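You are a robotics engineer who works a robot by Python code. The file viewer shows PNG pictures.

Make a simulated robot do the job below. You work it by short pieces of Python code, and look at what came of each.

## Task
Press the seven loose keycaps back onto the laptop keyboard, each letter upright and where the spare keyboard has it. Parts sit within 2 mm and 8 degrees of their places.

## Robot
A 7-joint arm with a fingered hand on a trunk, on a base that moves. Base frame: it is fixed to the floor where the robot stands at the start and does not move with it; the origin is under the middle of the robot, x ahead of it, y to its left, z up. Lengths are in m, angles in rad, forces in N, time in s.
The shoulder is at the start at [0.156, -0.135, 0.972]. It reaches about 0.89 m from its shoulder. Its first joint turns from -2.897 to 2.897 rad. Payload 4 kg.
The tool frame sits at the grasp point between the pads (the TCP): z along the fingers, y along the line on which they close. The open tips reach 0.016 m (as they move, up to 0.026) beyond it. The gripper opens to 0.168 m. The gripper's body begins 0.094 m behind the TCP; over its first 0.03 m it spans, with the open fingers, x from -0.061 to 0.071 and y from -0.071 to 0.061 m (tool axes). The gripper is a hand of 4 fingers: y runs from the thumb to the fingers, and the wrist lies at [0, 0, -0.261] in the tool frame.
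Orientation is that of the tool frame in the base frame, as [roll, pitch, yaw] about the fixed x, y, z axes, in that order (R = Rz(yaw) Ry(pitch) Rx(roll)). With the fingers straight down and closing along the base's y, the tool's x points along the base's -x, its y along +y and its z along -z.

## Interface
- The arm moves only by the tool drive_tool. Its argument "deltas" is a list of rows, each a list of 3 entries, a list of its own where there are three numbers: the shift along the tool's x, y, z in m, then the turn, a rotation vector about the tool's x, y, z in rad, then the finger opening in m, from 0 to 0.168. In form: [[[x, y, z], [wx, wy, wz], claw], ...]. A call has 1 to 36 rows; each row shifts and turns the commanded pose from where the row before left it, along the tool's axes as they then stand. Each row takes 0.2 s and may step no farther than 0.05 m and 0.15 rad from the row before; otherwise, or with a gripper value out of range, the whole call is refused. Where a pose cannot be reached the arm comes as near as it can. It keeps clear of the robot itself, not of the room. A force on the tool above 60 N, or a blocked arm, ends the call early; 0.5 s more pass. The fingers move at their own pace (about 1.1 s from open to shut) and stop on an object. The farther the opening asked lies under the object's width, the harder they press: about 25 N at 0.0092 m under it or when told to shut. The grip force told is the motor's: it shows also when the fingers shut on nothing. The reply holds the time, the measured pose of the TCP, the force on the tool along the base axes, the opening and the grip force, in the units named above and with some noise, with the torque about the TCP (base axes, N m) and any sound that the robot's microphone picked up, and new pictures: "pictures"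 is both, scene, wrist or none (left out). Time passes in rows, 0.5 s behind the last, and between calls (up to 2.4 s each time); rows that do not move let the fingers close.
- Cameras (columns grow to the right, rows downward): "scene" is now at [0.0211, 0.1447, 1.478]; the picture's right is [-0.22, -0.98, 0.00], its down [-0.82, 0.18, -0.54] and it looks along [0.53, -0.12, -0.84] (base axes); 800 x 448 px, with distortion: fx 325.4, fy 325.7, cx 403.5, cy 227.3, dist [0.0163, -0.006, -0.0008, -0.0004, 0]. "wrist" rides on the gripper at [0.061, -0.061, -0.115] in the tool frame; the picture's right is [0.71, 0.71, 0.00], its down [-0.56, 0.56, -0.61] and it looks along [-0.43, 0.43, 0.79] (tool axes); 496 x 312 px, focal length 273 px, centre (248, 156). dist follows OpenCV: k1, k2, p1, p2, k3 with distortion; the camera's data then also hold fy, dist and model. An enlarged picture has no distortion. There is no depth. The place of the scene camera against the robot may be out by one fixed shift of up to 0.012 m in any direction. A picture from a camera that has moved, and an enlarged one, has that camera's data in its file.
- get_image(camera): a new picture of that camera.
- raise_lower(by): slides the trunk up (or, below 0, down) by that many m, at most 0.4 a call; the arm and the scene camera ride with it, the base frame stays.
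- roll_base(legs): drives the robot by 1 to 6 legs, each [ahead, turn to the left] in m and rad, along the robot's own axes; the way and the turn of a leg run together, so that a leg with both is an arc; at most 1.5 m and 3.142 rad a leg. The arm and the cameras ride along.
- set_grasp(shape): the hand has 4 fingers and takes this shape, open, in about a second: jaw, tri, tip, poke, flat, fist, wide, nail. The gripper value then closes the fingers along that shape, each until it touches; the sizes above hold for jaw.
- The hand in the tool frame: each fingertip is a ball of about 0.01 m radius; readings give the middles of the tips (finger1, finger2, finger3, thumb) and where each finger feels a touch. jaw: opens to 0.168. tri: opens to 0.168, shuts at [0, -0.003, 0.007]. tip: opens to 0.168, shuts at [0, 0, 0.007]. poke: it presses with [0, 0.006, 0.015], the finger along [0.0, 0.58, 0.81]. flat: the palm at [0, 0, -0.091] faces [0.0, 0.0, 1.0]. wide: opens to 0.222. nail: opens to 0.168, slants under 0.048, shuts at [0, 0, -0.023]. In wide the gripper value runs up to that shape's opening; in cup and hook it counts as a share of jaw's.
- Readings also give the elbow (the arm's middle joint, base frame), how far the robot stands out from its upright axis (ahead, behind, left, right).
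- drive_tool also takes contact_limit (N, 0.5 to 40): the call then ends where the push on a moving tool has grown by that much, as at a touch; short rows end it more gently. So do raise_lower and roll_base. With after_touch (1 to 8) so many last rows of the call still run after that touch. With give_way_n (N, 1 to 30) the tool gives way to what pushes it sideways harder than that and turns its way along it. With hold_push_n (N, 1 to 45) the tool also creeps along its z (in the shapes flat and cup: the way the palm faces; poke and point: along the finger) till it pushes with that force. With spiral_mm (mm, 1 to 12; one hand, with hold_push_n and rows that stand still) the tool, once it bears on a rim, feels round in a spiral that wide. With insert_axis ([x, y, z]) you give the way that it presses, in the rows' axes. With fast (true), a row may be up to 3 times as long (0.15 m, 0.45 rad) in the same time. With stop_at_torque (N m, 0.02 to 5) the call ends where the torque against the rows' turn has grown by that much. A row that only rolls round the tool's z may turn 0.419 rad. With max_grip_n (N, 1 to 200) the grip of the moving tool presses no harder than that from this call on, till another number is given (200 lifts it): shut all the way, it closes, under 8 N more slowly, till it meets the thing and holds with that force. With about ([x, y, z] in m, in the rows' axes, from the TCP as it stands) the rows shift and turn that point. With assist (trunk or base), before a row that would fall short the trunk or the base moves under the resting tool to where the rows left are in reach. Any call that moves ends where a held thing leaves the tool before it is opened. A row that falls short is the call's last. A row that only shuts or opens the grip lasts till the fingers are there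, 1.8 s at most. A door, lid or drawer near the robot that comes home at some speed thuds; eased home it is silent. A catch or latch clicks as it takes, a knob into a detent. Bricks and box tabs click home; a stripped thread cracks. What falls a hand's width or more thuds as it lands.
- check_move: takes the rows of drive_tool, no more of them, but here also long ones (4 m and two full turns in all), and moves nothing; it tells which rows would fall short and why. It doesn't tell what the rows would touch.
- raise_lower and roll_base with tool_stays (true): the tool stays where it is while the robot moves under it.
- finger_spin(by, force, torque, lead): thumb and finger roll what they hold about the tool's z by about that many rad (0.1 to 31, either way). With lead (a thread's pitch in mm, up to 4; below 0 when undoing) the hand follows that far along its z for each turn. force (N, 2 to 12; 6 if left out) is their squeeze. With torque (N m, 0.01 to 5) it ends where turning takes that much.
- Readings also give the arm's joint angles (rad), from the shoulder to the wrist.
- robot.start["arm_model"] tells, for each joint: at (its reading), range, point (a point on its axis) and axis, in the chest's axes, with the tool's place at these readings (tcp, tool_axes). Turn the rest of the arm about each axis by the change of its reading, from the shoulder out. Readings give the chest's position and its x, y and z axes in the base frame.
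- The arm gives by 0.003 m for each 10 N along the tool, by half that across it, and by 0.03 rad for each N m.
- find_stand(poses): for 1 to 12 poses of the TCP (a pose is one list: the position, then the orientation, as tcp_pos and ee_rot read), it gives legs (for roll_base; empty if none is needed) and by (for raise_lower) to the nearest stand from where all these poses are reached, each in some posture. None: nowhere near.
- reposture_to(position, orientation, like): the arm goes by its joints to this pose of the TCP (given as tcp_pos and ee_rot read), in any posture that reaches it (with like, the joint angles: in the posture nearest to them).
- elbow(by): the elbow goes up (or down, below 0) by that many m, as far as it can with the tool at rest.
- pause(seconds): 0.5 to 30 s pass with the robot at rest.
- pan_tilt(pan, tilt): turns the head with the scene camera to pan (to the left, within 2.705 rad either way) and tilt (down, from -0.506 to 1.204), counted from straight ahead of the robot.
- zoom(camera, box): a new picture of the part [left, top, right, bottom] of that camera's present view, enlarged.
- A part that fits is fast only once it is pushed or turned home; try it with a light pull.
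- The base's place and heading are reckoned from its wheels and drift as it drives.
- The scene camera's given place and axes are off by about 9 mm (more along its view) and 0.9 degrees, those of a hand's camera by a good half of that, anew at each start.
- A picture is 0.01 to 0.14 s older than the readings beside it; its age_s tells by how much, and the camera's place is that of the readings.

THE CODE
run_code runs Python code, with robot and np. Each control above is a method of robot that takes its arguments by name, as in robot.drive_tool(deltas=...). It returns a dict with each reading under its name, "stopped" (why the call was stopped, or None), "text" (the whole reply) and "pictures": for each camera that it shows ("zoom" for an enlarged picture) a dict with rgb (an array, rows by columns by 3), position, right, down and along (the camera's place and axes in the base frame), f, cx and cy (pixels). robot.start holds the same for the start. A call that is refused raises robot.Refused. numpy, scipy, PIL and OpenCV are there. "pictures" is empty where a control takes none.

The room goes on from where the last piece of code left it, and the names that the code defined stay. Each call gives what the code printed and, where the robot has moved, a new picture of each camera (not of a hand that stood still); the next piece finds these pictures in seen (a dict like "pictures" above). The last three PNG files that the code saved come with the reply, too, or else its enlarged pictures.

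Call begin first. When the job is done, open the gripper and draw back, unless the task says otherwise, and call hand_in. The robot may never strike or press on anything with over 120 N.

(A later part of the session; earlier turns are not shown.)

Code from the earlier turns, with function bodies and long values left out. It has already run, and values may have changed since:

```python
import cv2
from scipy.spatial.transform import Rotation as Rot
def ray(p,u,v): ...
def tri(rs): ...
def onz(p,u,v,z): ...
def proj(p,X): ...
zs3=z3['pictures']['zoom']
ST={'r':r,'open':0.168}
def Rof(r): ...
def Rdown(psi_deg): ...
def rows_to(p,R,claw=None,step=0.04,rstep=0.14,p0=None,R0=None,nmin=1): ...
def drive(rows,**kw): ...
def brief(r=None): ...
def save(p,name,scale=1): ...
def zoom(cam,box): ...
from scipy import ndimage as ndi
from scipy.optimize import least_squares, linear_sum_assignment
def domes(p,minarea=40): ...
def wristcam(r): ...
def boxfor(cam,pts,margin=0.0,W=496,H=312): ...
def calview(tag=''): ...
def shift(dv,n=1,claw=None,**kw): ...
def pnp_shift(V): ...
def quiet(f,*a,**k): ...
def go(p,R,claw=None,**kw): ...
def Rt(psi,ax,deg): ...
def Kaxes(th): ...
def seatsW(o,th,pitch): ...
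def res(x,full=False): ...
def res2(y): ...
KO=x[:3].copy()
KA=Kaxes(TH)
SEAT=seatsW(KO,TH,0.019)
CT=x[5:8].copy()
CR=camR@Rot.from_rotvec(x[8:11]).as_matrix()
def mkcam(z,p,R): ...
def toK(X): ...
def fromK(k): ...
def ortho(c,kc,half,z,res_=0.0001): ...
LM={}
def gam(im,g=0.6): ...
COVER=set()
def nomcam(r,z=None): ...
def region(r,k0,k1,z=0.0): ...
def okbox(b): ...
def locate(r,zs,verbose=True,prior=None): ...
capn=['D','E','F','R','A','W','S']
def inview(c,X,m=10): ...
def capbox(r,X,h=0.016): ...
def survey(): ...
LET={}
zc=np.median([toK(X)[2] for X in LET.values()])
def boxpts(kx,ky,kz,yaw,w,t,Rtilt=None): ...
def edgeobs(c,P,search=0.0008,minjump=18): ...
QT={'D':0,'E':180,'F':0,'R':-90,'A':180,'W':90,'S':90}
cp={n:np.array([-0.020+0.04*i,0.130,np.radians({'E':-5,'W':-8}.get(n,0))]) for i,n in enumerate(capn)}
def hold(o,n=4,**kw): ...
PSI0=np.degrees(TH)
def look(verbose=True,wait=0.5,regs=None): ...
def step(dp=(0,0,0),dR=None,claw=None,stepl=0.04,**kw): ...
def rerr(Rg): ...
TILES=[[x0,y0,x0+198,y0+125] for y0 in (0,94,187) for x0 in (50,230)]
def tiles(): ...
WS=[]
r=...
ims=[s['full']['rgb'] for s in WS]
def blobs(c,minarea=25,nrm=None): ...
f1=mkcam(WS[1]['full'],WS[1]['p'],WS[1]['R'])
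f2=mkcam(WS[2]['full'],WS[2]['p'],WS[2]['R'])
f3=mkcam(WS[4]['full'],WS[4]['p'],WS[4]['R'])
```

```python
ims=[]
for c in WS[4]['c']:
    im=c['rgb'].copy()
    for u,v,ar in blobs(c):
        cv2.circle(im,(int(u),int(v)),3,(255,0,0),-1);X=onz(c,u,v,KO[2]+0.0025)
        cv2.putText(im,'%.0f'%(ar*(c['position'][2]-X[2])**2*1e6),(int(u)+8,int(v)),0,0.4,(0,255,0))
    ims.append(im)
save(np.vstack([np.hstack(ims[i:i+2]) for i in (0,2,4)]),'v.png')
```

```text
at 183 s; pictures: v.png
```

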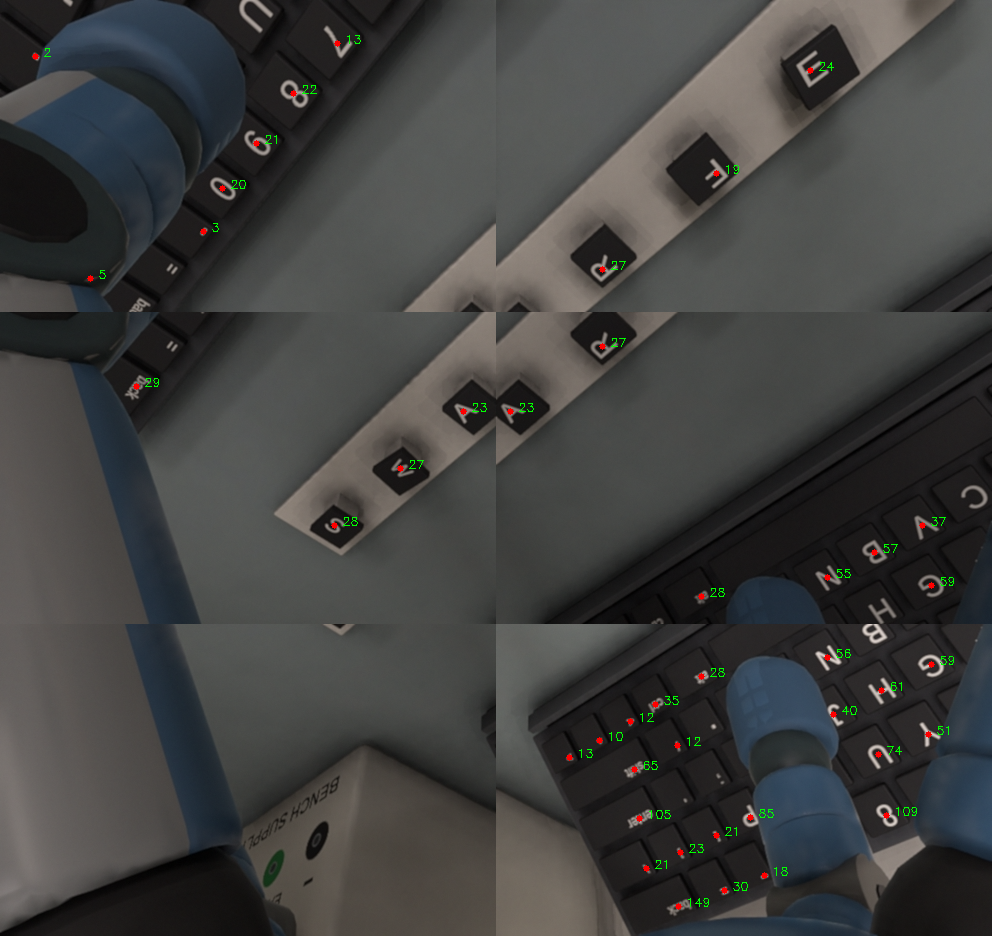

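```python
def feats(z,p0,R0):
    c=mkcam(z,p0,R0);F=[]
    for u,v,_ in domes(z,minarea=25): F.append(((u-c['cx'])/c['f'],(v-c['cy'])/c['f'],c['f'],1))
    for u,v,_ in blobs(c): F.append(((u-c['cx'])/c['f'],(v-c['cy'])/c['f'],c['f'],0))
    return F
def camxy(Y,p,R):
    q=(np.atleast_2d(Y)-(p+R@CT))@(R@CR);return q[:,:2]/q[:,2:3],q[:,2]
def solve(F,p0,R0,verbose=True,sp=0.001,sr=0.0015):
    F=np.array(F).reshape(-1,4)
    nm=[n for n in SEAT if n not in COVER];Y=np.array([SEAT[n] for n in nm]+[v[0] for v in LM.values()]);kind=np.array([1]*len(nm)+[0]*len(LM));nm=nm+list(LM)
    e=np.zeros(6);I=[];rms=np.nan
    for gate in (0.004,0.001,0.0004,0.00025):
        if not len(F): break
        xy,dz=camxy(Y,p0+e[:3],R0@Rot.from_rotvec(e[3:]).as_matrix())
        D=np.linalg.norm(F[:,None,:2]-xy[None],axis=2)*np.abs(dz)[None];D[:,dz<0.02]=1;D[F[:,3][:,None]!=kind[None]]=1
        J=D.argmin(1);I=np.where(D.min(1)<gate)[0];J=J[I]
        if not len(I): break
        sig=np.hypot(0.00003/dz[J],0.12/F[I,2])[:,None]
        def f(e):
            xy,_=camxy(Y[J],p0+e[:3],R0@Rot.from_rotvec(e[3:]).as_matrix());o=((xy-F[I,:2])/sig)
            n2=(o**2).sum(1,keepdims=True)+1e-12;sc=(gate/0.0002)**2 if gate>0.002 else 4.;o=o*np.sqrt(sc*np.log1p(n2/sc)/n2)
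            return np.r_[o.ravel(),e[:3]/sp,e[3:]/sr]
        so=least_squares(f,e,x_scale=1e-3);e=so.x
        xy,_=camxy(Y[J],p0+e[:3],R0@Rot.from_rotvec(e[3:]).as_matrix());rms=np.sqrt((((xy-F[I,:2])*dz[J][:,None])**2).mean())*1e3
    p=p0+e[:3];R=R0@Rot.from_rotvec(e[3:]).as_matrix()
    sd=np.sqrt(np.diag(np.linalg.inv(so.jac.T@so.jac)))[:3]*1e3 if len(I) else np.ones(3)
    ST['sd']=sd
    if verbose: print('locate n=%d/%d rms %.3f sd'%(len(I),len(F),rms),np.round(sd,2),'d',np.round(e[:3]*1e3,2),np.round(e[3:]*1e3,1),'K',np.round(toK(p)*1e3,2))
    return p,R,len(I)
def locate(r,zs,verbose=True):
    p0=np.array(r['tcp_pos']);R0=Rof(r)
    return solve(sum([feats(z,p0,R0) for z in zs],[]),p0,R0,verbose)
for s in WS:
    s['F']=np.array(sum([feats(z,np.array(s['r']['tcp_pos']),Rof(s['r'])) for z in s['zs']],[]))
def relocate():
    for s in WS: s['p'],s['R'],s['n']=solve(s['F'],np.array(s['r']['tcp_pos']),Rof(s['r']))
relocate()
def wrays(s):
    F=s['F'][s['F'][:,3]==0];d=np.c_[F[:,:2],np.ones(len(F))]@(s['R']@CR).T;return s['p']+s['R']@CT,d/np.linalg.norm(d,axis=1,keepdims=True)
def addplane(P0,nrm,sel,tag,rad=0.002,minv=3,maxe=0.0002):
    ob=[]
    for i,s in enumerate(WS):
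        o,D=wrays(s)
        for d_ in D:
            t=(P0-o)@nrm/(d_@nrm)
            if t>0 and sel(toK(o+t*d_)): ob.append((i,o,d_,o+t*d_))
    cl=[]
    for q in ob:
        for k in cl:
            if np.linalg.norm(np.mean([w[3] for w in k],0)-q[3])<rad: k.append(q);break
        else: cl.append([q])
    new=[]
    for k in cl:
        while len({w[0] for w in k})>=minv:
            X,e=tri([(w[1],w[2]) for w in k])
            if max(e)<maxe:
                if abs((X-P0)@nrm)<rad and all(np.linalg.norm(X-v[0])>0.002 for v in LM.values()): new.append(X)
                break
            k.pop(int(np.argmax(e)))
    return new
new=addplane(fromK([0,0,0.00157]),np.array([0,0,1.]),lambda k:-0.05<k[0]<0.26 and -0.05<k[1]<0.05,'m')
print(len(new),np.round([toK(X)[2]*1e3 for X in new],2))
for X in new:
    if abs(toK(X)[2]-0.00157)<0.0003: LM['m%d'%len(LM)]=(X,0)
relocate()
```

```text
locate n=33/88 rms 0.025 sd [0.08 0.06 0.05] d [ 0.83 -0.8  -0.63] [-0.7  0.4  0.3] K [120.28  49.04 110.96]
locate n=22/83 rms 0.040 sd [0.06 0.06 0.06] d [-0.49 -1.45  0.31] [0.1 0.  0.6] K [91.48 39.58 97.79]
locate n=7/64 rms 0.040 sd [0.15 0.09 0.08] d [-0.84 -0.68  0.64] [ 0.6 -0.5  1.4] K [169.71  89.31  99.62]
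locate n=5/28 rms 0.023 sd [0.14 0.13 0.12] d [-0.78 -0.77 -0.67] [ 0.2 -0.1  1.8] K [173.59 107.59  91.41]
locate n=8/43 rms 0.029 sd [0.13 0.09 0.1 ] d [-0.75 -1.82 -0.1 ] [ 0.2 -1.3  0.6] K [100.25 108.09  87.58]
locate n=13/69 rms 0.032 sd [0.08 0.06 0.06] d [0.14 0.56 0.69] [-0.6  0.1  1.1] K [29.14 90.45 89.17]
locate n=34/92 rms 0.030 sd [0.04 0.05 0.06] d [ 0.25 -0.89 -0.83] [-0.9  0.1  0.6] K [ 28.58  19.26 100.55]
locate n=28/49 rms 0.014 sd [0.08 0.08 0.07] d [-0.26 -1.09  0.68] [ 0.3  2.6 -0.1] K [ 83.44  61.13 109.06]
locate n=26/69 rms 0.021 sd [0.05 0.07 0.1 ] d [-0.61 -1.2  -0.15] [ 0.2 -0.5  1.5] K [101.91  99.71 101.93]
locate n=27/64 rms 0.024 sd [0.05 0.07 0.07] d [ 0.56 -0.11  0.78] [-0.4  0.2 -0. ] K [42.   80.6  90.36]
locate n=29/68 rms 0.021 sd [0.08 0.09 0.09] d [-0.89  0.08 -0.76] [-2.1 -0.6  1. ] K [59.19 29.01 89.52]
29 [1.57 1.56 1.58 1.54 1.54 1.58 1.56 1.58 1.57 1.57 1.59 1.57 1.6  1.57 1.56 1.56 1.59 1.55 1.57 1.53 1.57 1.55 1.61 1.53 1.49 1.58 1.52 1.55 1.53]
locate n=56/88 rms 0.021 sd [0.04 0.04 0.04] d [ 0.81 -0.82 -0.61] [-0.7  0.2  0.3] K [120.29  49.01 110.97]
locate n=39/83 rms 0.032 sd [0.04 0.04 0.03] d [-0.48 -1.45  0.31] [0.1 0.1 0.6] K [91.48 39.58 97.79]
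locate n=14/64 rms 0.031 sd [0.07 0.06 0.06] d [-0.77 -0.7   0.6 ] [ 0.6 -0.1  1.2] K [169.76  89.37  99.58]
locate n=8/28 rms 0.023 sd [0.11 0.11 0.06] d [-0.74 -0.8  -0.7 ] [0.3 0.2 1.6] K [173.63 107.62  91.38]
locate n=15/43 rms 0.024 sd [0.06 0.05 0.05] d [-0.81 -1.88 -0.07] [-0.4 -0.8  0.3] K [100.3  108.02  87.61]
locate n=25/69 rms 0.028 sd [0.05 0.04 0.05] d [0.13 0.55 0.68] [-0.8  0.2  1. ] K [29.15 90.44 89.16]
locate n=60/92 rms 0.027 sd [0.03 0.03 0.04] d [ 0.25 -0.89 -0.86] [-1.   0.   0.5] K [ 28.58  19.26 100.52]
locate n=42/49 rms 0.013 sd [0.06 0.05 0.06] d [-0.28 -1.06  0.68] [ 0.5  2.7 -0.1] K [ 83.41  61.13 109.07]
locate n=57/69 rms 0.024 sd [0.04 0.04 0.04] d [-0.63 -1.23 -0.12] [ 0.4 -0.5  1.6] K [101.93  99.68 101.96]
locate n=53/64 rms 0.020 sd [0.04 0.04 0.04] d [ 0.55 -0.09  0.78] [-0.4  0.4 -0.1] K [41.98 80.59 90.36]
locate n=61/68 rms 0.018 sd [0.04 0.04 0.03] d [-0.87  0.11 -0.81] [-2.6 -0.8  0.9] K [59.17 29.03 89.47]
at 183 s; pictures: none, as the robot has not moved
```

```python
# pairwise ray meetings in the region of the spare keyboard
pts=[]
RS=[wrays(s) for s in WS[:7]]
for i in range(7):
    for j in range(i+1,7):
        (o1,D1),(o2,D2)=RS[i],RS[j]
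        for d1 in D1:
            n_=np.cross(d1,D2);nn=np.linalg.norm(n_,axis=1);dist=np.abs(n_@(o2-o1))/nn
            for k in np.where((dist<0.00012)&(nn>0.15))[0]:
                X,_=tri([(o1,d1),(o2,D2[k])]);kk=toK(X)
                if 0.23<kk[1]<0.36 and -0.02<kk[2]<0.12 and -0.06<kk[0]<0.26: pts.append(kk)
pts=np.array(pts);best=(0,)
for ang in np.arange(20,85,0.5):
    n2=np.array([-np.sin(np.radians(ang)),np.cos(np.radians(ang))]);dd=pts[:,1:]@n2
    for d0 in dd:
        c_=(np.abs(dd-d0)<0.0004).sum()
        if c_>best[0]: best=(c_,ang,d0,n2)
print(len(pts),best)
nK=np.r_[0,best[3]];P0=fromK(nK*best[2])
new=addplane(P0,KA@nK,lambda k:0.23<k[1]<0.36 and -0.06<k[0]<0.26 and -0.02<k[2]<0.12,'s',minv=3)
K_=np.array([toK(X) for X in new]);print(len(new),np.round((K_@nK-best[2])*1e3,2));print(K_.min(0),K_.max(0))
for X in new:
    if abs(toK(X)@nK-best[2])<0.0006: LM['s%d'%len(LM)]=(X,0)
relocate()
c4=WS[4]['c'][4];print('supply corner',toK(onz(c4,364,745-624,KO[2]-0.015)))
```

```text
312 (np.int64(300), np.float64(50.0), np.float64(-0.1811749071940264), array([-0.766 ,  0.6428]))
36 [ 0.04  0.09 -0.   -0.   -0.02  0.09  0.04  0.07  0.08  0.03  0.06  0.08  0.06 -0.06  0.05 -0.02 -0.05 -0.05  0.03 -0.04 -0.03  0.   -0.04 -0.01  0.05 -0.01
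  0.02  0.05  0.02  0.04 -0.02 -0.05  0.13  0.51  0.04  0.04]
[-0.0127  0.2451  0.0102] [0.228  0.293  0.0674]
locate n=70/88 rms 0.021 sd [0.02 0.03 0.04] d [ 0.84 -0.8  -0.61] [-0.6  0.5  0.3] K [120.28  49.05 110.97]
locate n=75/83 rms 0.029 sd [0.01 0.02 0.03] d [-0.49 -1.48  0.31] [-0.2  0.1  0.5] K [91.5  39.57 97.79]
locate n=51/64 rms 0.026 sd [0.03 0.02 0.04] d [-0.73 -0.68  0.61] [0.9 0.2 1. ] K [169.74  89.41  99.59]
locate n=24/28 rms 0.022 sd [0.03 0.05 0.06] d [-0.74 -0.8  -0.69] [0.3 0.3 1.5] K [173.63 107.62  91.39]
locate n=38/43 rms 0.027 sd [0.02 0.03 0.03] d [-0.83 -1.89 -0.05] [-0.6 -0.7  0.2] K [100.3  108.    87.63]
locate n=57/69 rms 0.027 sd [0.02 0.03 0.03] d [0.1  0.53 0.71] [-1.   0.4  0.8] K [29.16 90.4  89.19]
locate n=79/92 rms 0.027 sd [0.01 0.02 0.03] d [ 0.25 -0.89 -0.87] [-1.  -0.   0.5] K [ 28.58  19.26 100.52]
locate n=44/49 rms 0.015 sd [0.03 0.04 0.06] d [-0.28 -1.06  0.67] [ 0.5  2.7 -0.2] K [ 83.41  61.13 109.05]
locate n=57/69 rms 0.024 sd [0.04 0.04 0.04] d [-0.63 -1.23 -0.12] [ 0.4 -0.5  1.6] K [101.93  99.68 101.96]
locate n=53/64 rms 0.020 sd [0.04 0.04 0.04] d [ 0.55 -0.09  0.78] [-0.4  0.4 -0.1] K [41.98 80.59 90.36]
locate n=61/68 rms 0.018 sd [0.04 0.04 0.03] d [-0.87  0.11 -0.81] [-2.6 -0.8  0.9] K [59.17 29.03 89.47]
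supply corner [ 0.3019  0.2069 -0.015 ]
at 183 s; pictures: none, as the robot has not moved
```

```python
def look(verbose=True,wait=0.5):
    r=robot.pause(seconds=wait);ST['r']=r
    zs=tiles();p,R,n=locate(r,zs,verbose);ST['p']=p;ST['R']=R;ST['n']=n;ST['zs']=zs
    return p,R
def touch(r=None):
    r=r or ST['r'];return [l for l in r['text'].split('\n') if l.startswith('touch') or 'sound' in l or 'click' in l or 'thud' in l]
def servo(kgoal,Rg,tol=(0.4,0.4,0.4),rtol=0.012,n=14,fresh=True,verbose=True,pt=None):
    """bring the TCP (or the tool point pt) to kgoal in the keyboard frame"""
    if fresh: look(False)
    pt=np.zeros(3) if pt is None else pt
    for i in range(n+1):
        ek=np.array(kgoal)-toK(ST['p']+ST['R']@pt);er=rerr(Rg)
        ok=np.all(np.abs(ek)*1e3<np.array(tol)) and np.linalg.norm(er)<rtol
        if verbose: print('  servo',i,np.round(ek*1e3,2),np.round(er*1e3,1),'n',ST['n'],'Fz',ST['r']['mean force'][2],touch())
        if ok or i==n: return ok
        g=np.where(np.abs(ek)>0.002,1.0,0.6)
        dR=er if np.linalg.norm(er)>rtol*0.7 else None
        r=step(KA@(g*ek),dR,stepl=0.01)
        if r['stopped']: return False
        look(False)
def travel(k,psi,claw=None,R=None):
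    rows=rows_to(fromK(k),Rdown(psi) if R is None else R,claw,step=0.03,rstep=0.12)
    t=robot.check_move(deltas=rows)['text']
    if not t.startswith('every'): print(t);raise RuntimeError('reach')
    return drive(rows)
def capview(n,kc=None,h=0.016):
    kc=np.r_[cp[n][:2],zc] if kc is None else kc
    c=mkcam(dict(rgb=None,f=273.3,cx=248.,cy=156.),ST['p'],ST['R'])
    return mkcam(zoom('wrist',boxfor(c,[fromK(kc)+KA@[a,b,0] for a in(-h,h) for b in(-h,h)])),ST['p'],ST['R'])
n='D';psi=PSI0-90+np.degrees(cp[n][2])
travel([0.03,0.06,0.09],20,0.05)
travel([*cp[n][:2],0.07],psi,0.022)
servo([*cp[n][:2],0.028],Rdown(psi),tol=(0.8,0.8,1))
brief();save(capview(n,h=0.025),'a.png',2)
```

```text
servo 0 [ -0.48   0.78 -41.15] [ 0.4 -3.4 -7.3] n 36 Fz 0.14 []
  servo 1 [-0.05 -0.13 -1.78] [ 0.6 -4.  -7.5] n 15 Fz 0.18 []
  servo 2 [-0.   -0.3  -0.71] [-6.3  6.6  1.2] n 17 Fz -0.29 []
t 193.4 p [0.5888, 0.1913, 0.8957] rot [3.133, -0.003, 1.835] psi -74.86 F [0.1, 0.5, 0.0] open 0.0263 gf 4.1 q [0.782, -1.422, 0.873, 0.913, -0.003, 1.349, 0.382]
at 193 s; pictures: scene, wrist, a.png
```

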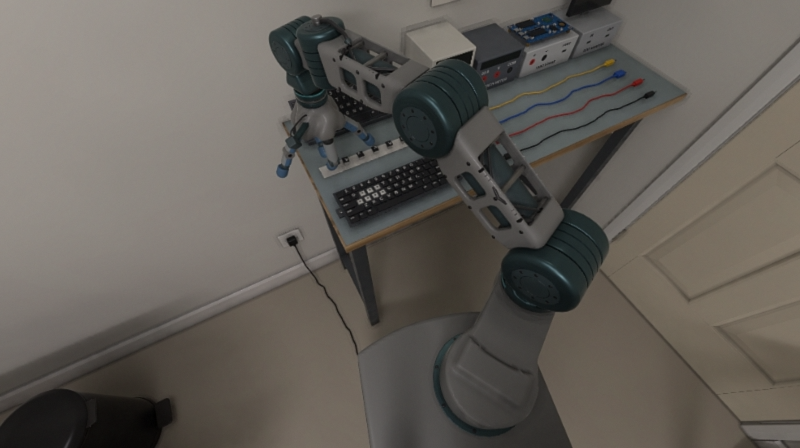

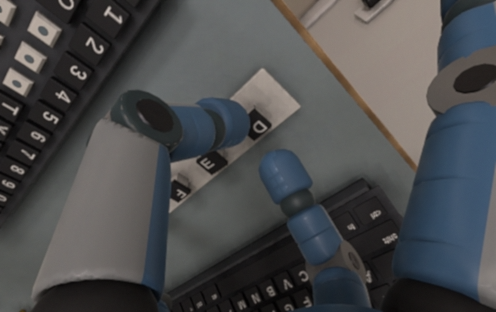

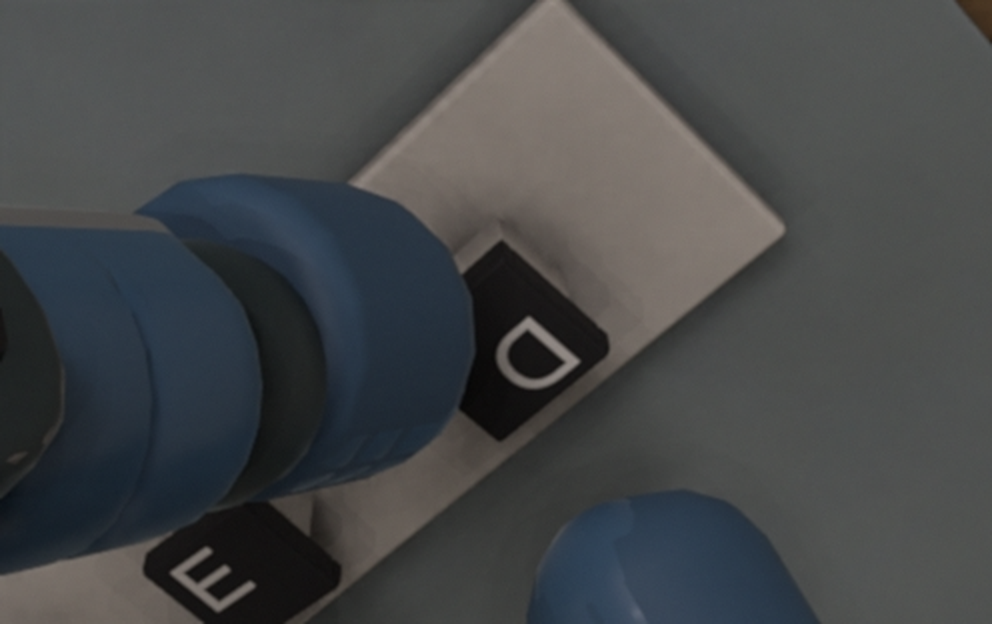

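```python
print(ST['r']['fingertips'])
def setopen(o):
    hold(0.032,4,max_grip_n=200);hold(0.014,5);r=hold(o,5)
    print('open',r['opening'],r['grasp_force'],r['fingertips']);return r
setopen(0.021)
look()
```

```text
[[0.1063, 0.0009, 0.0007], [-0.0008, 0.0172, 0.0044], [-0.1071, 0.0001, -0.0012], [-0.0003, -0.0192, 0.0052]]
open 0.0195 0.1 [[0.1238, -0.0003, -0.0129], [0.0004, 0.0202, 0.0068], [-0.124, 0.0, -0.012], [-0.001, -0.0196, 0.0073]]
locate n=18/23 rms 0.060 sd [0.02 0.04 0.05] d [ 0.59 -1.09 -0.49] [0.4 1.3 1.5] K [-20.1  130.05  28.69]
at 198 s; pictures: scene, wrist, 519_zoom.png, 520_zoom.png, 521_zoom.png
```

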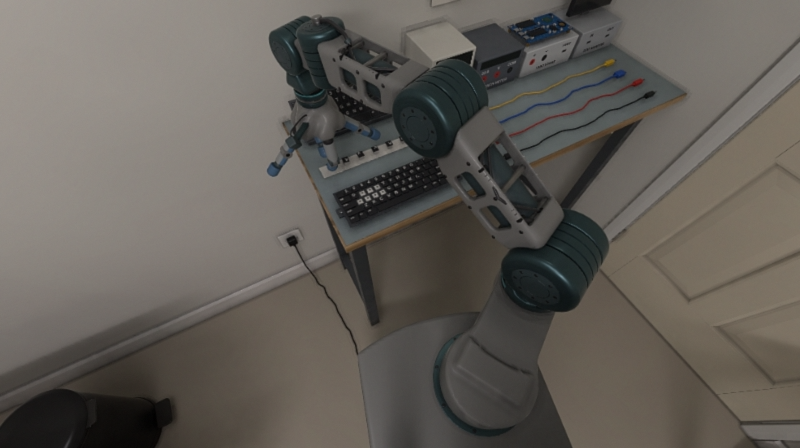

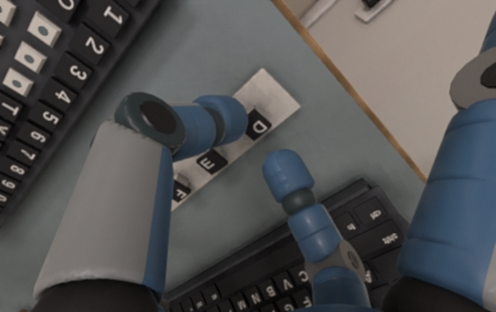

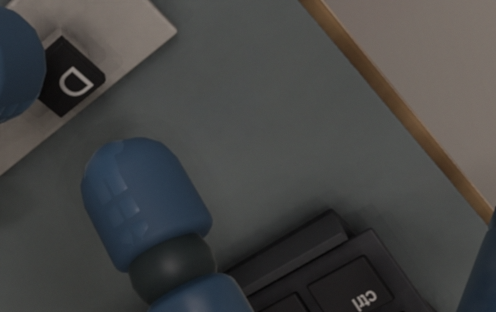

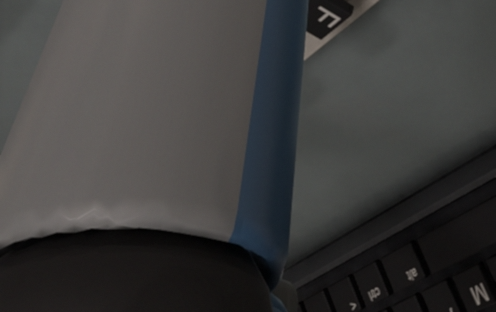

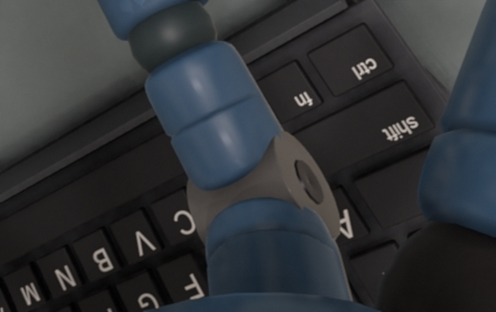

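```python
ZG=0.0127
servo([*cp[n][:2],0.018],Rdown(psi),tol=(0.8,0.8,1),fresh=False)
servo([*cp[n][:2],ZG],Rdown(psi),tol=(0.6,0.4,0.4),fresh=False)
REF={n:capview(n)};save(REF[n],'a.png',2)
def sceneat(X,w=60):
    r=robot.get_image(camera='scene')['pictures']['scene'];u,v=proj(r,X)
    return zoom('scene',[u-w/2+SOFF[0],v-w*0.28+SOFF[1],u+w/2+SOFF[0],v+w*0.28+SOFF[1]])
sp=robot.start['pictures']['scene'];SOFF=proj(sp,onz(zs3,488,219,0.866))-proj(sp,SEAT['F']);print(SOFF)
save(sceneat(fromK([*cp[n][:2],0.005])),'b.png')
```

```text
servo 0 [  0.    -0.3  -10.69] [-6.3  6.8  1. ] n 18 Fz -0.17 []
  servo 1 [-0.33 -0.22 -0.08] [ 0.1 -4.   1.2] n 11 Fz -0.18 []
  servo 0 [-0.33 -0.22 -5.38] [ 0.1 -4.   1.2] n 11 Fz -0.18 []
  servo 1 [0.46 0.74 0.8 ] [-0.1 -4.7  1.4] n 9 Fz 0.26 []
  servo 2 [ 0.49  0.71 -0.15] [-0.3 -4.4  1.3] n 9 Fz 0.19 []
  servo 3 [ 0.1  -0.22 -0.02] [-0.2 -4.6  1.3] n 9 Fz -0.2 []
[-3.4307 -7.216 ]
at 203 s; pictures: scene, wrist, a.png, b.png
```

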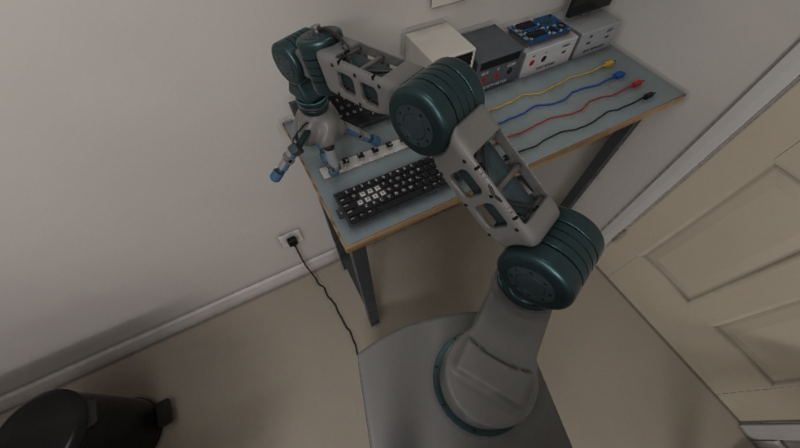

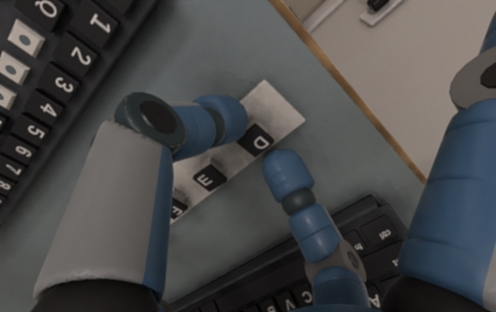

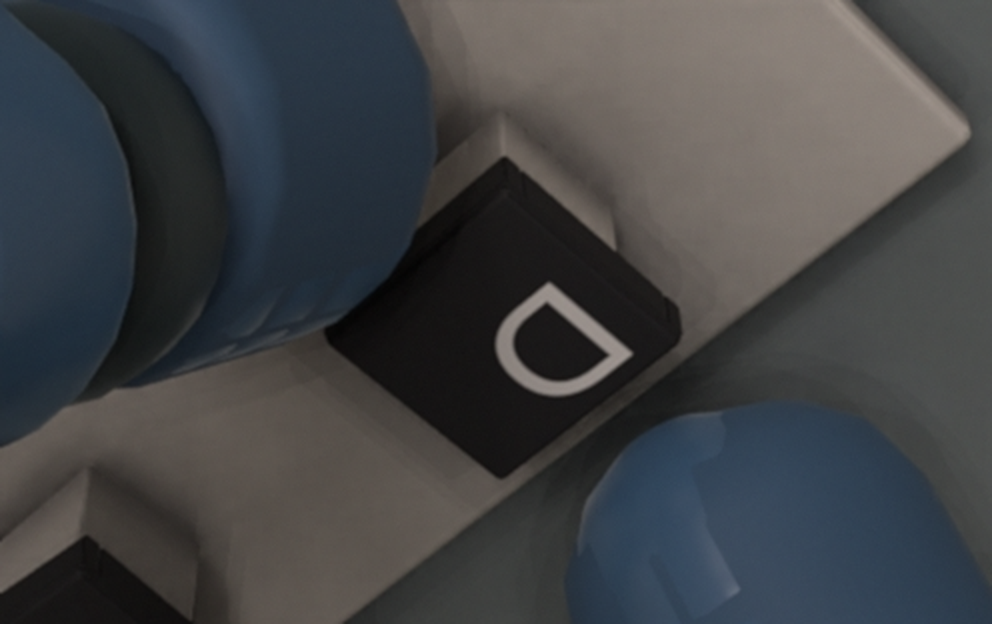

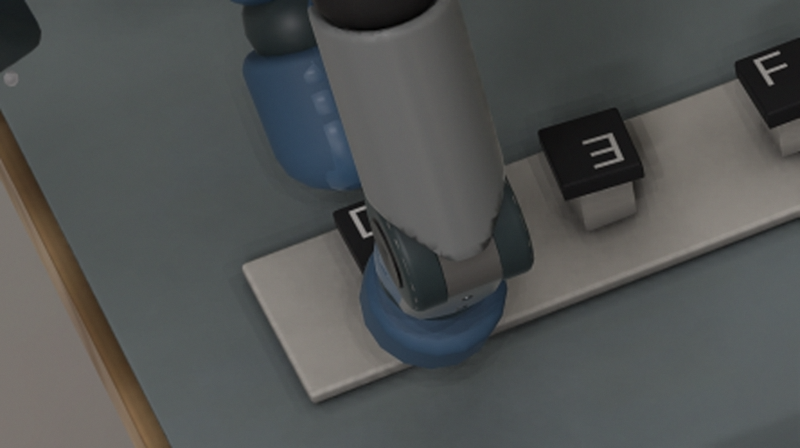

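```python
def cappose0(n):  # world pose of cap frame (x right, y up of the letter, z up) on its post
    return fromK([*cp[n][:2],zc]),KA@Rot.from_euler('z',cp[n][2]+np.radians(QT[n])).as_matrix()
def pix(c,X):
    d=X-c['position'];w=d@c['along'];return c['cx']+c['f']*(d@c['right'])/w,c['cy']+c['f']*(d@c['down'])/w
def samp(img,u,v,order=3): return ndi.map_coordinates(img,[v,u],order=order,mode='nearest',prefilter=False)
def gray(c,s=0.7): return cv2.GaussianBlur(c['rgb'].astype('f4')[...,0],(0,0),s)
def blue(c):
    im=cv2.GaussianBlur(c['rgb'].astype('f4'),(0,0),1.0);return ndi.binary_dilation((im[...,2]-im[...,0])>9,iterations=5).astype('f4')
TM={}
def mktemplate(n,c,P=None,Rc=None):
    if P is None: P,Rc=cappose0(n)
    g=np.arange(-0.0068,0.00681,0.00008);gx,gy=np.meshgrid(g,g);Q=np.stack([gx.ravel(),gy.ravel(),0*gx.ravel()],1)
    u,v=pix(c,P+Q@Rc.T);T=samp(gray(c),u,v).reshape(gx.shape);B=samp(blue(c),u,v,1).reshape(gx.shape)>0.1
    m=(T>0.5*(np.percentile(T[~B],98)+np.median(T[~B])))&~B;m=ndi.binary_dilation(m,iterations=8)&~B
    TM[n]=dict(Q=Q[m.ravel()],T=T[m],img=T)
def trackcap(n,c,P,Rc,search=0.004,sp=0.003,sr=0.15,level=False):
    Q,T=TM[n]['Q'],TM[n]['T'];G=gray(c);B=blue(c);best=(-2,)
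    Qs,Ts=Q[::7],T[::7];Gb=gray(c,2.0)
    for da in (-0.2,-0.1,0,0.1,0.2):
        Ra=Rc@Rot.from_euler('z',da).as_matrix();u0,v0=pix(c,P+Qs@Ra.T);dist=(P-c['position'])@c['along'];ppm=c['f']/dist
        for dx in np.arange(-search,search+1e-9,0.0004):
            for dy in np.arange(-search,search+1e-9,0.0004):
                I=Gb[np.clip((v0+dy*ppm).astype(int),0,G.shape[0]-1),np.clip((u0+dx*ppm).astype(int),0,G.shape[1]-1)]
                s=np.corrcoef(I,Ts)[0,1]
                if s>best[0]: best=(s,P+dx*c['right']+dy*c['down'],Ra)
    _,P1,R1=best
    for sm,sub in ((2.0,5),(0.7,2)):
        Gs=gray(c,sm);q=Q[::sub];t=T[::sub];u,v=pix(c,P1+q@R1.T);ok=samp(B,u,v,1)<0.1;q=q[ok];t=t[ok];qc=q.mean(0)
        def pose(e):
            Rn=R1@Rot.from_rotvec(e[3:6]).as_matrix();return P1+e[:3]+R1@qc-Rn@qc,Rn
        def f(e):
            Pn,Rn=pose(e);u,v=pix(c,Pn+q@Rn.T);I=samp(Gs,u,v);A=np.c_[t,np.ones(len(t))];ab=np.linalg.lstsq(A,I,rcond=None)[0]
            rv=Rot.from_matrix(Rc.T@Rn).as_rotvec()
            return np.r_[(I-A@ab)/ab[0]/(8 if sm<1 else 60),(Pn-P)/sp,rv[:2]/(1e-4 if level else sr),rv[2]/0.3]
        so=least_squares(f,np.zeros(6),x_scale=[1e-4]*3+[0.02]*3,diff_step=None,method='trf',jac='3-point',max_nfev=40);P1,R1=pose(so.x)
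    return P1,R1,best[0],so.fun[:-6].std()*8
def showcap(n,P,Rc,tag=''):
    k=toK(P)*1e3;rv=np.degrees(Rot.from_matrix(KA.T@Rc).as_euler('zyx'))
    t=ST['R'].T@(P-ST['p'])*1e3
    print(tag,n,'K',np.round(k,2),'yaw,tilts',np.round(rv,1),'in tool',np.round(t,2),'normal in tool',np.round(ST['R'].T@Rc[:,2],3))
def heldview(): return mkcam(zoom('wrist',[215,116,298,168]),ST['p'],ST['R'])
REF[n]=heldview();mktemplate(n,REF[n])
P,Rc,s1,s2=trackcap(n,heldview(),*cappose0(n));showcap(n,P,Rc,'before');print(s1,s2)
r=drive([[[0,0,0],[0,0,0],0.009]]*6,max_grip_n=3);print(r['text'])
look();c=heldview();P,Rc,s1,s2=trackcap(n,c,P,Rc);showcap(n,P,Rc,'gripped');print(s1,s2)
save(np.vstack([REF[n]['rgb'],c['rgb']]),'a.png',1.5)
```

```text
before D K [-20.11 129.75   2.53] yaw,tilts [ 0.1  0.  -0. ] in tool [-0.11 -0.19 10.2 ] normal in tool [ 0.001 -0.004 -1.   ]
0.9763063524483446 0.48012652200632305
time: 204.2
tcp_pos: [0.5891, 0.1907, 0.8801]
ee_rot: [-3.138, 0.0, 1.835]
force: [0.6, -0.3, 1.7]
mean force: [0.1, -0.02, 0.55]
ft_torque: [-0.04, -0.03, 0.01]
opening: 0.0114
grasp_force: 2.8
shape: tip
fingertips: [[0.1122, 0.0001, -0.0028], [0.0001, 0.013, 0.0052], [-0.1114, -0.0002, -0.0029], [0.0, -0.0138, 0.0063]]
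touch: [-, [-0.0001, 0.0086, 0.0115], -, [0.0004, -0.0083, 0.0117]]
joint angles: [0.744, -1.382, 0.867, 0.984, -0.005, 1.292, 0.382]
elbow: [0.3615, 0.02, 1.1843]
joints allow a turn about the tool's z of: [2.618, -3.316]
trunk travel left (down, up): [-0.528, 0.062]
robot x, y, heading: [0.0006, -0.0019, 0.003]
stands out: [0.655, 0.255, 0.314, 0.267]
chest position: [0.0001, 0.0001, 1.0428]
chest axes: [[1.0, 0.0, 0.0], [0.0, 1.0, 0.0], [0.0, 0.0, 1.0]]
head pan, tilt: [-0.222, 0.998]
locate n=6/16 rms 0.030 sd [0.03 0.05 0.07] d [ 0.2  -0.43 -0.45] [0.7 1.5 2.1] K [-20.19 129.99  13.13]
gripped D K [-20.06 129.78   2.4 ] yaw,tilts [-0.2 -0.3 -0.2] in tool [-0.14 -0.16 10.72] normal in tool [ 0.007 -0.001 -1.   ]
0.9365713306448973 14.127695286826953
at 205 s; pictures: scene, wrist, a.png
```

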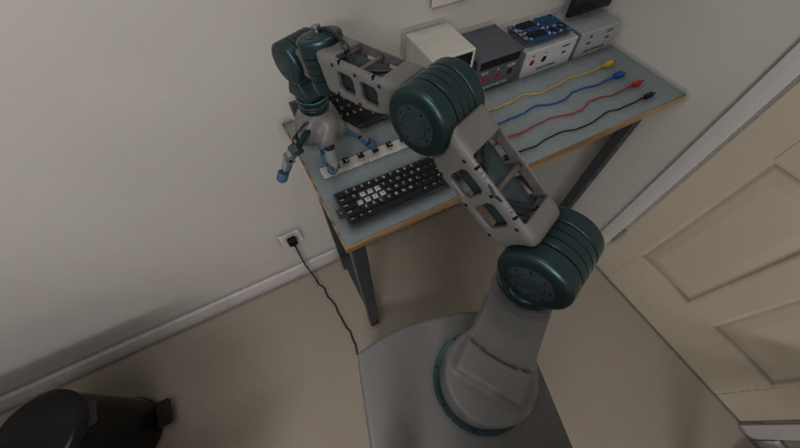

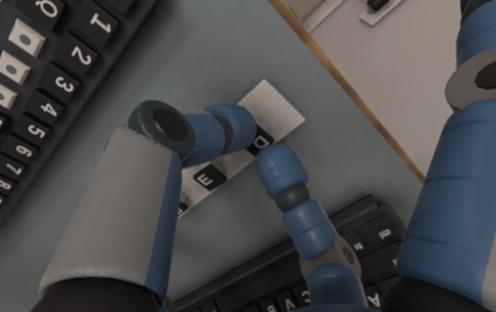

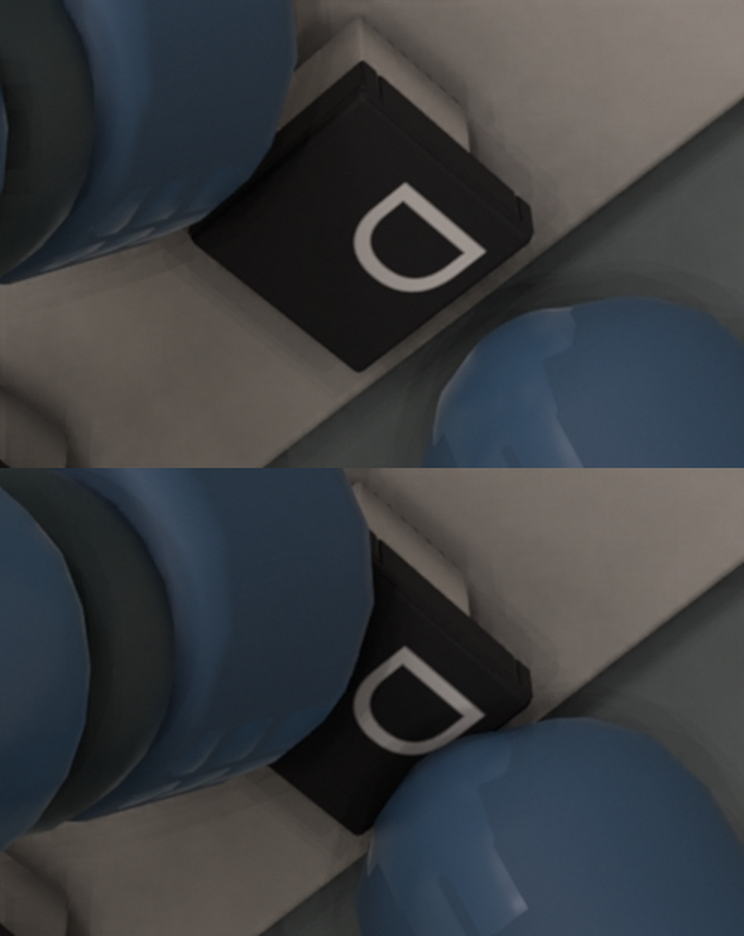

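```python
HP={}
def held(n,tag='',wait=0.5,verbose=False):
    look(verbose,wait);c=heldview();t,Rr=HP[n]
    P,Rc,s1,s2=trackcap(n,c,ST['p']+ST['R']@t,ST['R']@Rr)
    showcap(n,P,Rc,tag);print('   fit %.2f %.1f'%(s1,s2),'tcpK',np.round(toK(ST['p'])*1e3,2),'n',ST['n'],ST['r']['opening'],ST['r']['grasp_force'],ST['r']['mean force'],touch(),ST['r']['fingertips'][1],ST['r']['fingertips'][3])
    if s1>0.7: HP[n]=(ST['R'].T@(P-ST['p']),ST['R'].T@Rc)
    ST['c']=c;ST['cap']=(P,Rc);return P,Rc
HP[n]=(ST['R'].T@(P-ST['p']),ST['R'].T@Rc)
LM.pop('cap'+n,None)
step(np.array([0,0,0.002]));held(n,'lift2');a1=ST['c']['rgb']
held(n,'+5s',5);held(n,'+15s',10)
save(np.vstack([a1,ST['c']['rgb']]),'a.png',1.5)
```

```text
lift2 D K [-18.19 132.32  -1.47] yaw,tilts [ -6.7  -3.5 -14.2] in tool [-2.06  2.38 16.5 ] normal in tool [ 0.063  0.24  -0.969]
   fit 0.68 30.4 tcpK [-20.23 130.02  15.04] n 6 0.0105 3.6 [0.11, -0.1, 0.17] [] [-0.0004, 0.0096, 0.0049] [0.0003, -0.012, 0.0054]
+5s D K [-18.15 132.37  -1.57] yaw,tilts [ -6.7  -3.5 -14.2] in tool [-2.09  2.43 16.68] normal in tool [ 0.062  0.24  -0.969]
   fit 0.68 30.5 tcpK [-20.22 130.01  15.12] n 6 0.0105 2.8 [0.0, -0.06, 0.11] [] [-0.0004, 0.0096, 0.0049] [0.0003, -0.012, 0.0054]
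+15s D K [-18.14 132.41  -1.58] yaw,tilts [ -6.8  -3.5 -14.6] in tool [-2.09  2.47 16.71] normal in tool [ 0.063  0.247 -0.967]
   fit 0.68 30.6 tcpK [-20.21 130.01  15.14] n 6 0.0105 3.4 [-0.04, 0.06, 0.29] [] [-0.0004, 0.0096, 0.0049] [0.0003, -0.012, 0.0054]
at 221 s; pictures: scene, wrist, a.png
```

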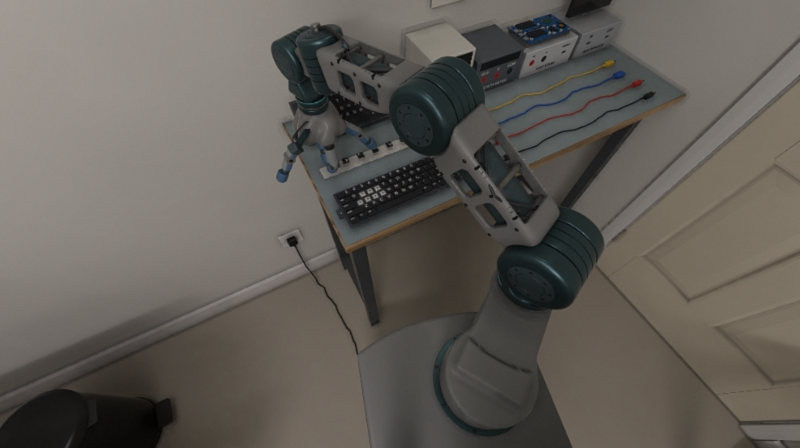

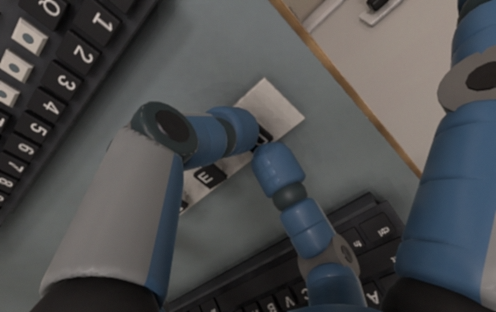

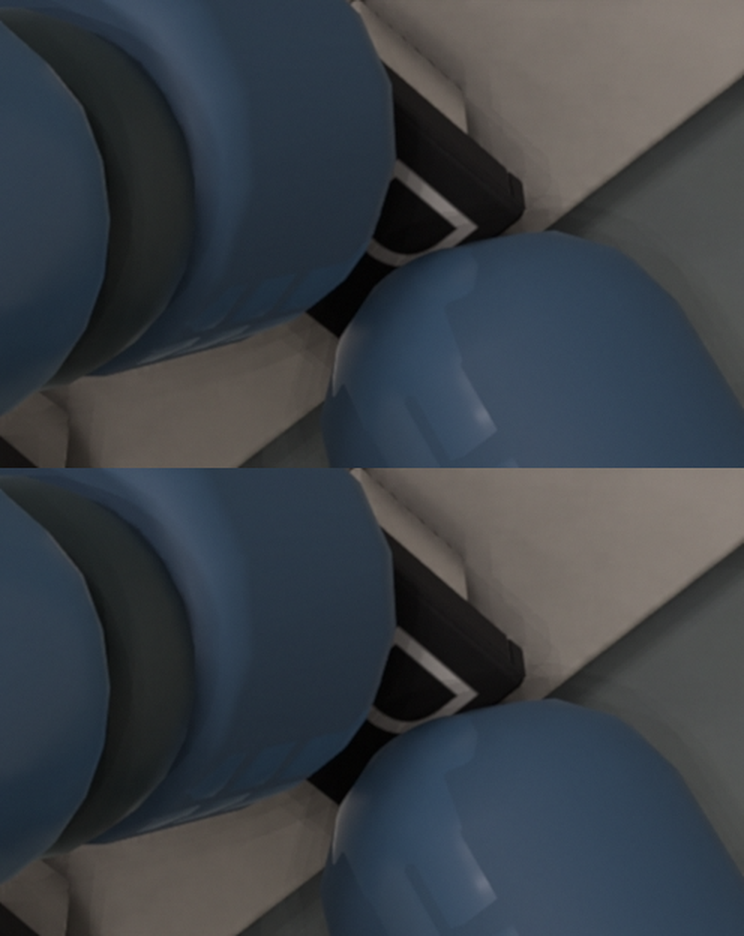

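```python
r=hold(0.022,5,max_grip_n=200);print(r['opening'],r['grasp_force'],r['fingertips'])
look();P,Rc,s1,s2=trackcap(n,heldview(),*cappose0(n));showcap(n,P,Rc,'on post');print(s1,s2)
LM['cap'+n]=(LET[n],0)
ZG=0.0098
servo([*cp[n][:2],ZG],Rdown(psi),tol=(0.6,0.4,0.35))
REF[n]=heldview()
P,Rc,s1,s2=trackcap(n,REF[n],*cappose0(n));showcap(n,P,Rc,'before');print(s1,s2)
HP[n]=(ST['R'].T@(P-ST['p']),ST['R'].T@Rc)
save(REF[n],'a.png',1.5)
```

```text
0.0226 0.0 [[0.1251, 0.0001, -0.0134], [-0.0003, 0.0209, 0.0069], [-0.1237, -0.0009, -0.0134], [0.0002, -0.0212, 0.0073]]
locate n=9/15 rms 0.031 sd [0.03 0.04 0.06] d [ 0.36 -1.35 -0.32] [1.2 1.6 2.2] K [-20.24 130.07  15.06]
on post D K [-20.05 129.42   2.59] yaw,tilts [ 0.3 -0.  -0. ] in tool [-0.22 -0.59 12.47] normal in tool [ 0.002 -0.005 -1.   ]
0.8833030584580276 1.743475946491749
  servo 0 [ 0.17 -0.35 -5.34] [-0.7 -5.5  2.1] n 10 Fz 0.1 []
  servo 1 [-0.07 -0.38 -0.11] [-0.8 -6.1  2.4] n 8 Fz -0.24 []
before D K [-20.13 129.42   2.76] yaw,tilts [ 0.3  0.1 -0.1] in tool [ 0.08 -0.67  7.16] normal in tool [ 0.001 -0.004 -1.   ]
0.9336460812255766 1.4507641428300453
at 225 s; pictures: scene, wrist, a.png
```

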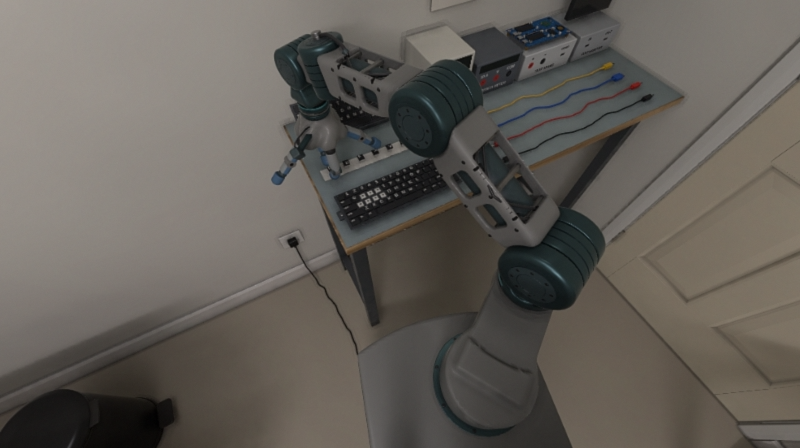

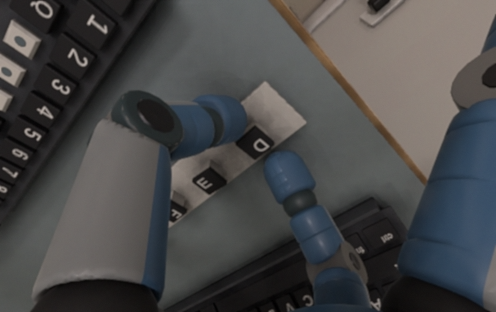

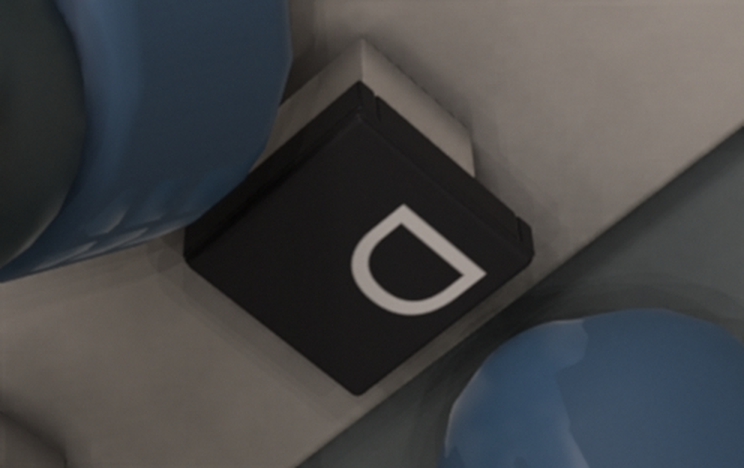

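```python
LM.pop('cap'+n,None)
r=drive([[[0,0,0],[0,0,0],0.009]]*6,max_grip_n=3)
held(n,'gripped');a1=ST['c']['rgb']
step(np.array([0,0,0.002]));held(n,'lift2');a2=ST['c']['rgb']
held(n,'+5s',5);held(n,'+15s',10)
save(np.vstack([a1,a2,ST['c']['rgb']]),'a.png',1.3)
```

```text
gripped D K [-19.98 129.83   2.54] yaw,tilts [ 0.  -0.1  0.5] in tool [ 0.04 -0.15  7.33] normal in tool [ 0.003 -0.013 -1.   ]
   fit 0.94 5.8 tcpK [-19.93 130.01   9.87] n 5 0.0126 2.7 [0.23, -0.11, 0.76] ['touch: [-, [0.0007, 0.0076, 0.008], -, [-0.0003, -0.0074, 0.0083]]'] [-0.0001, 0.0153, 0.0062] [-0.0001, -0.0146, 0.0061]
lift2 D K [-20.06 129.66   3.01] yaw,tilts [-0.1 -0.2  3.8] in tool [ 0.07 -0.37  7.74] normal in tool [ 0.003 -0.07  -0.998]
   fit 0.88 5.6 tcpK [-19.99 130.06  10.75] n 5 0.0126 3.2 [-0.21, 0.18, 0.1] ['touch: [-, [0.0002, 0.0086, 0.0079], -, [0.0, -0.0075, 0.0083]]'] [-0.0001, 0.0153, 0.0062] [-0.0001, -0.0146, 0.0061]
+5s D K [-20.05 129.66   3.02] yaw,tilts [-0.1 -0.2  3.9] in tool [ 0.06 -0.36  7.75] normal in tool [ 0.003 -0.071 -0.997]
   fit 0.97 5.6 tcpK [-19.98 130.05  10.77] n 5 0.0126 3.1 [0.02, 0.05, 0.01] ['touch: [-, [0.0008, 0.0079, 0.0076], -, [-0.001, -0.0081, 0.0092]]'] [-0.0001, 0.0153, 0.0062] [-0.0001, -0.0146, 0.0061]
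+15s D K [-20.01 128.99   3.23] yaw,tilts [-0.1 -0.2  9.6] in tool [ 0.03 -1.11  7.74] normal in tool [ 0.005 -0.171 -0.985]
   fit 0.87 5.9 tcpK [-19.97 130.13  10.96] n 5 0.0136 2.5 [-0.03, -0.04, 0.04] ['touch: [-, [0.0004, 0.0066, 0.0069], -, [0.0003, -0.0091, 0.0099]]'] [0.0007, 0.0145, 0.0057] [-0.0005, -0.0159, 0.0063]
at 243 s; pictures: scene, wrist, a.png
```

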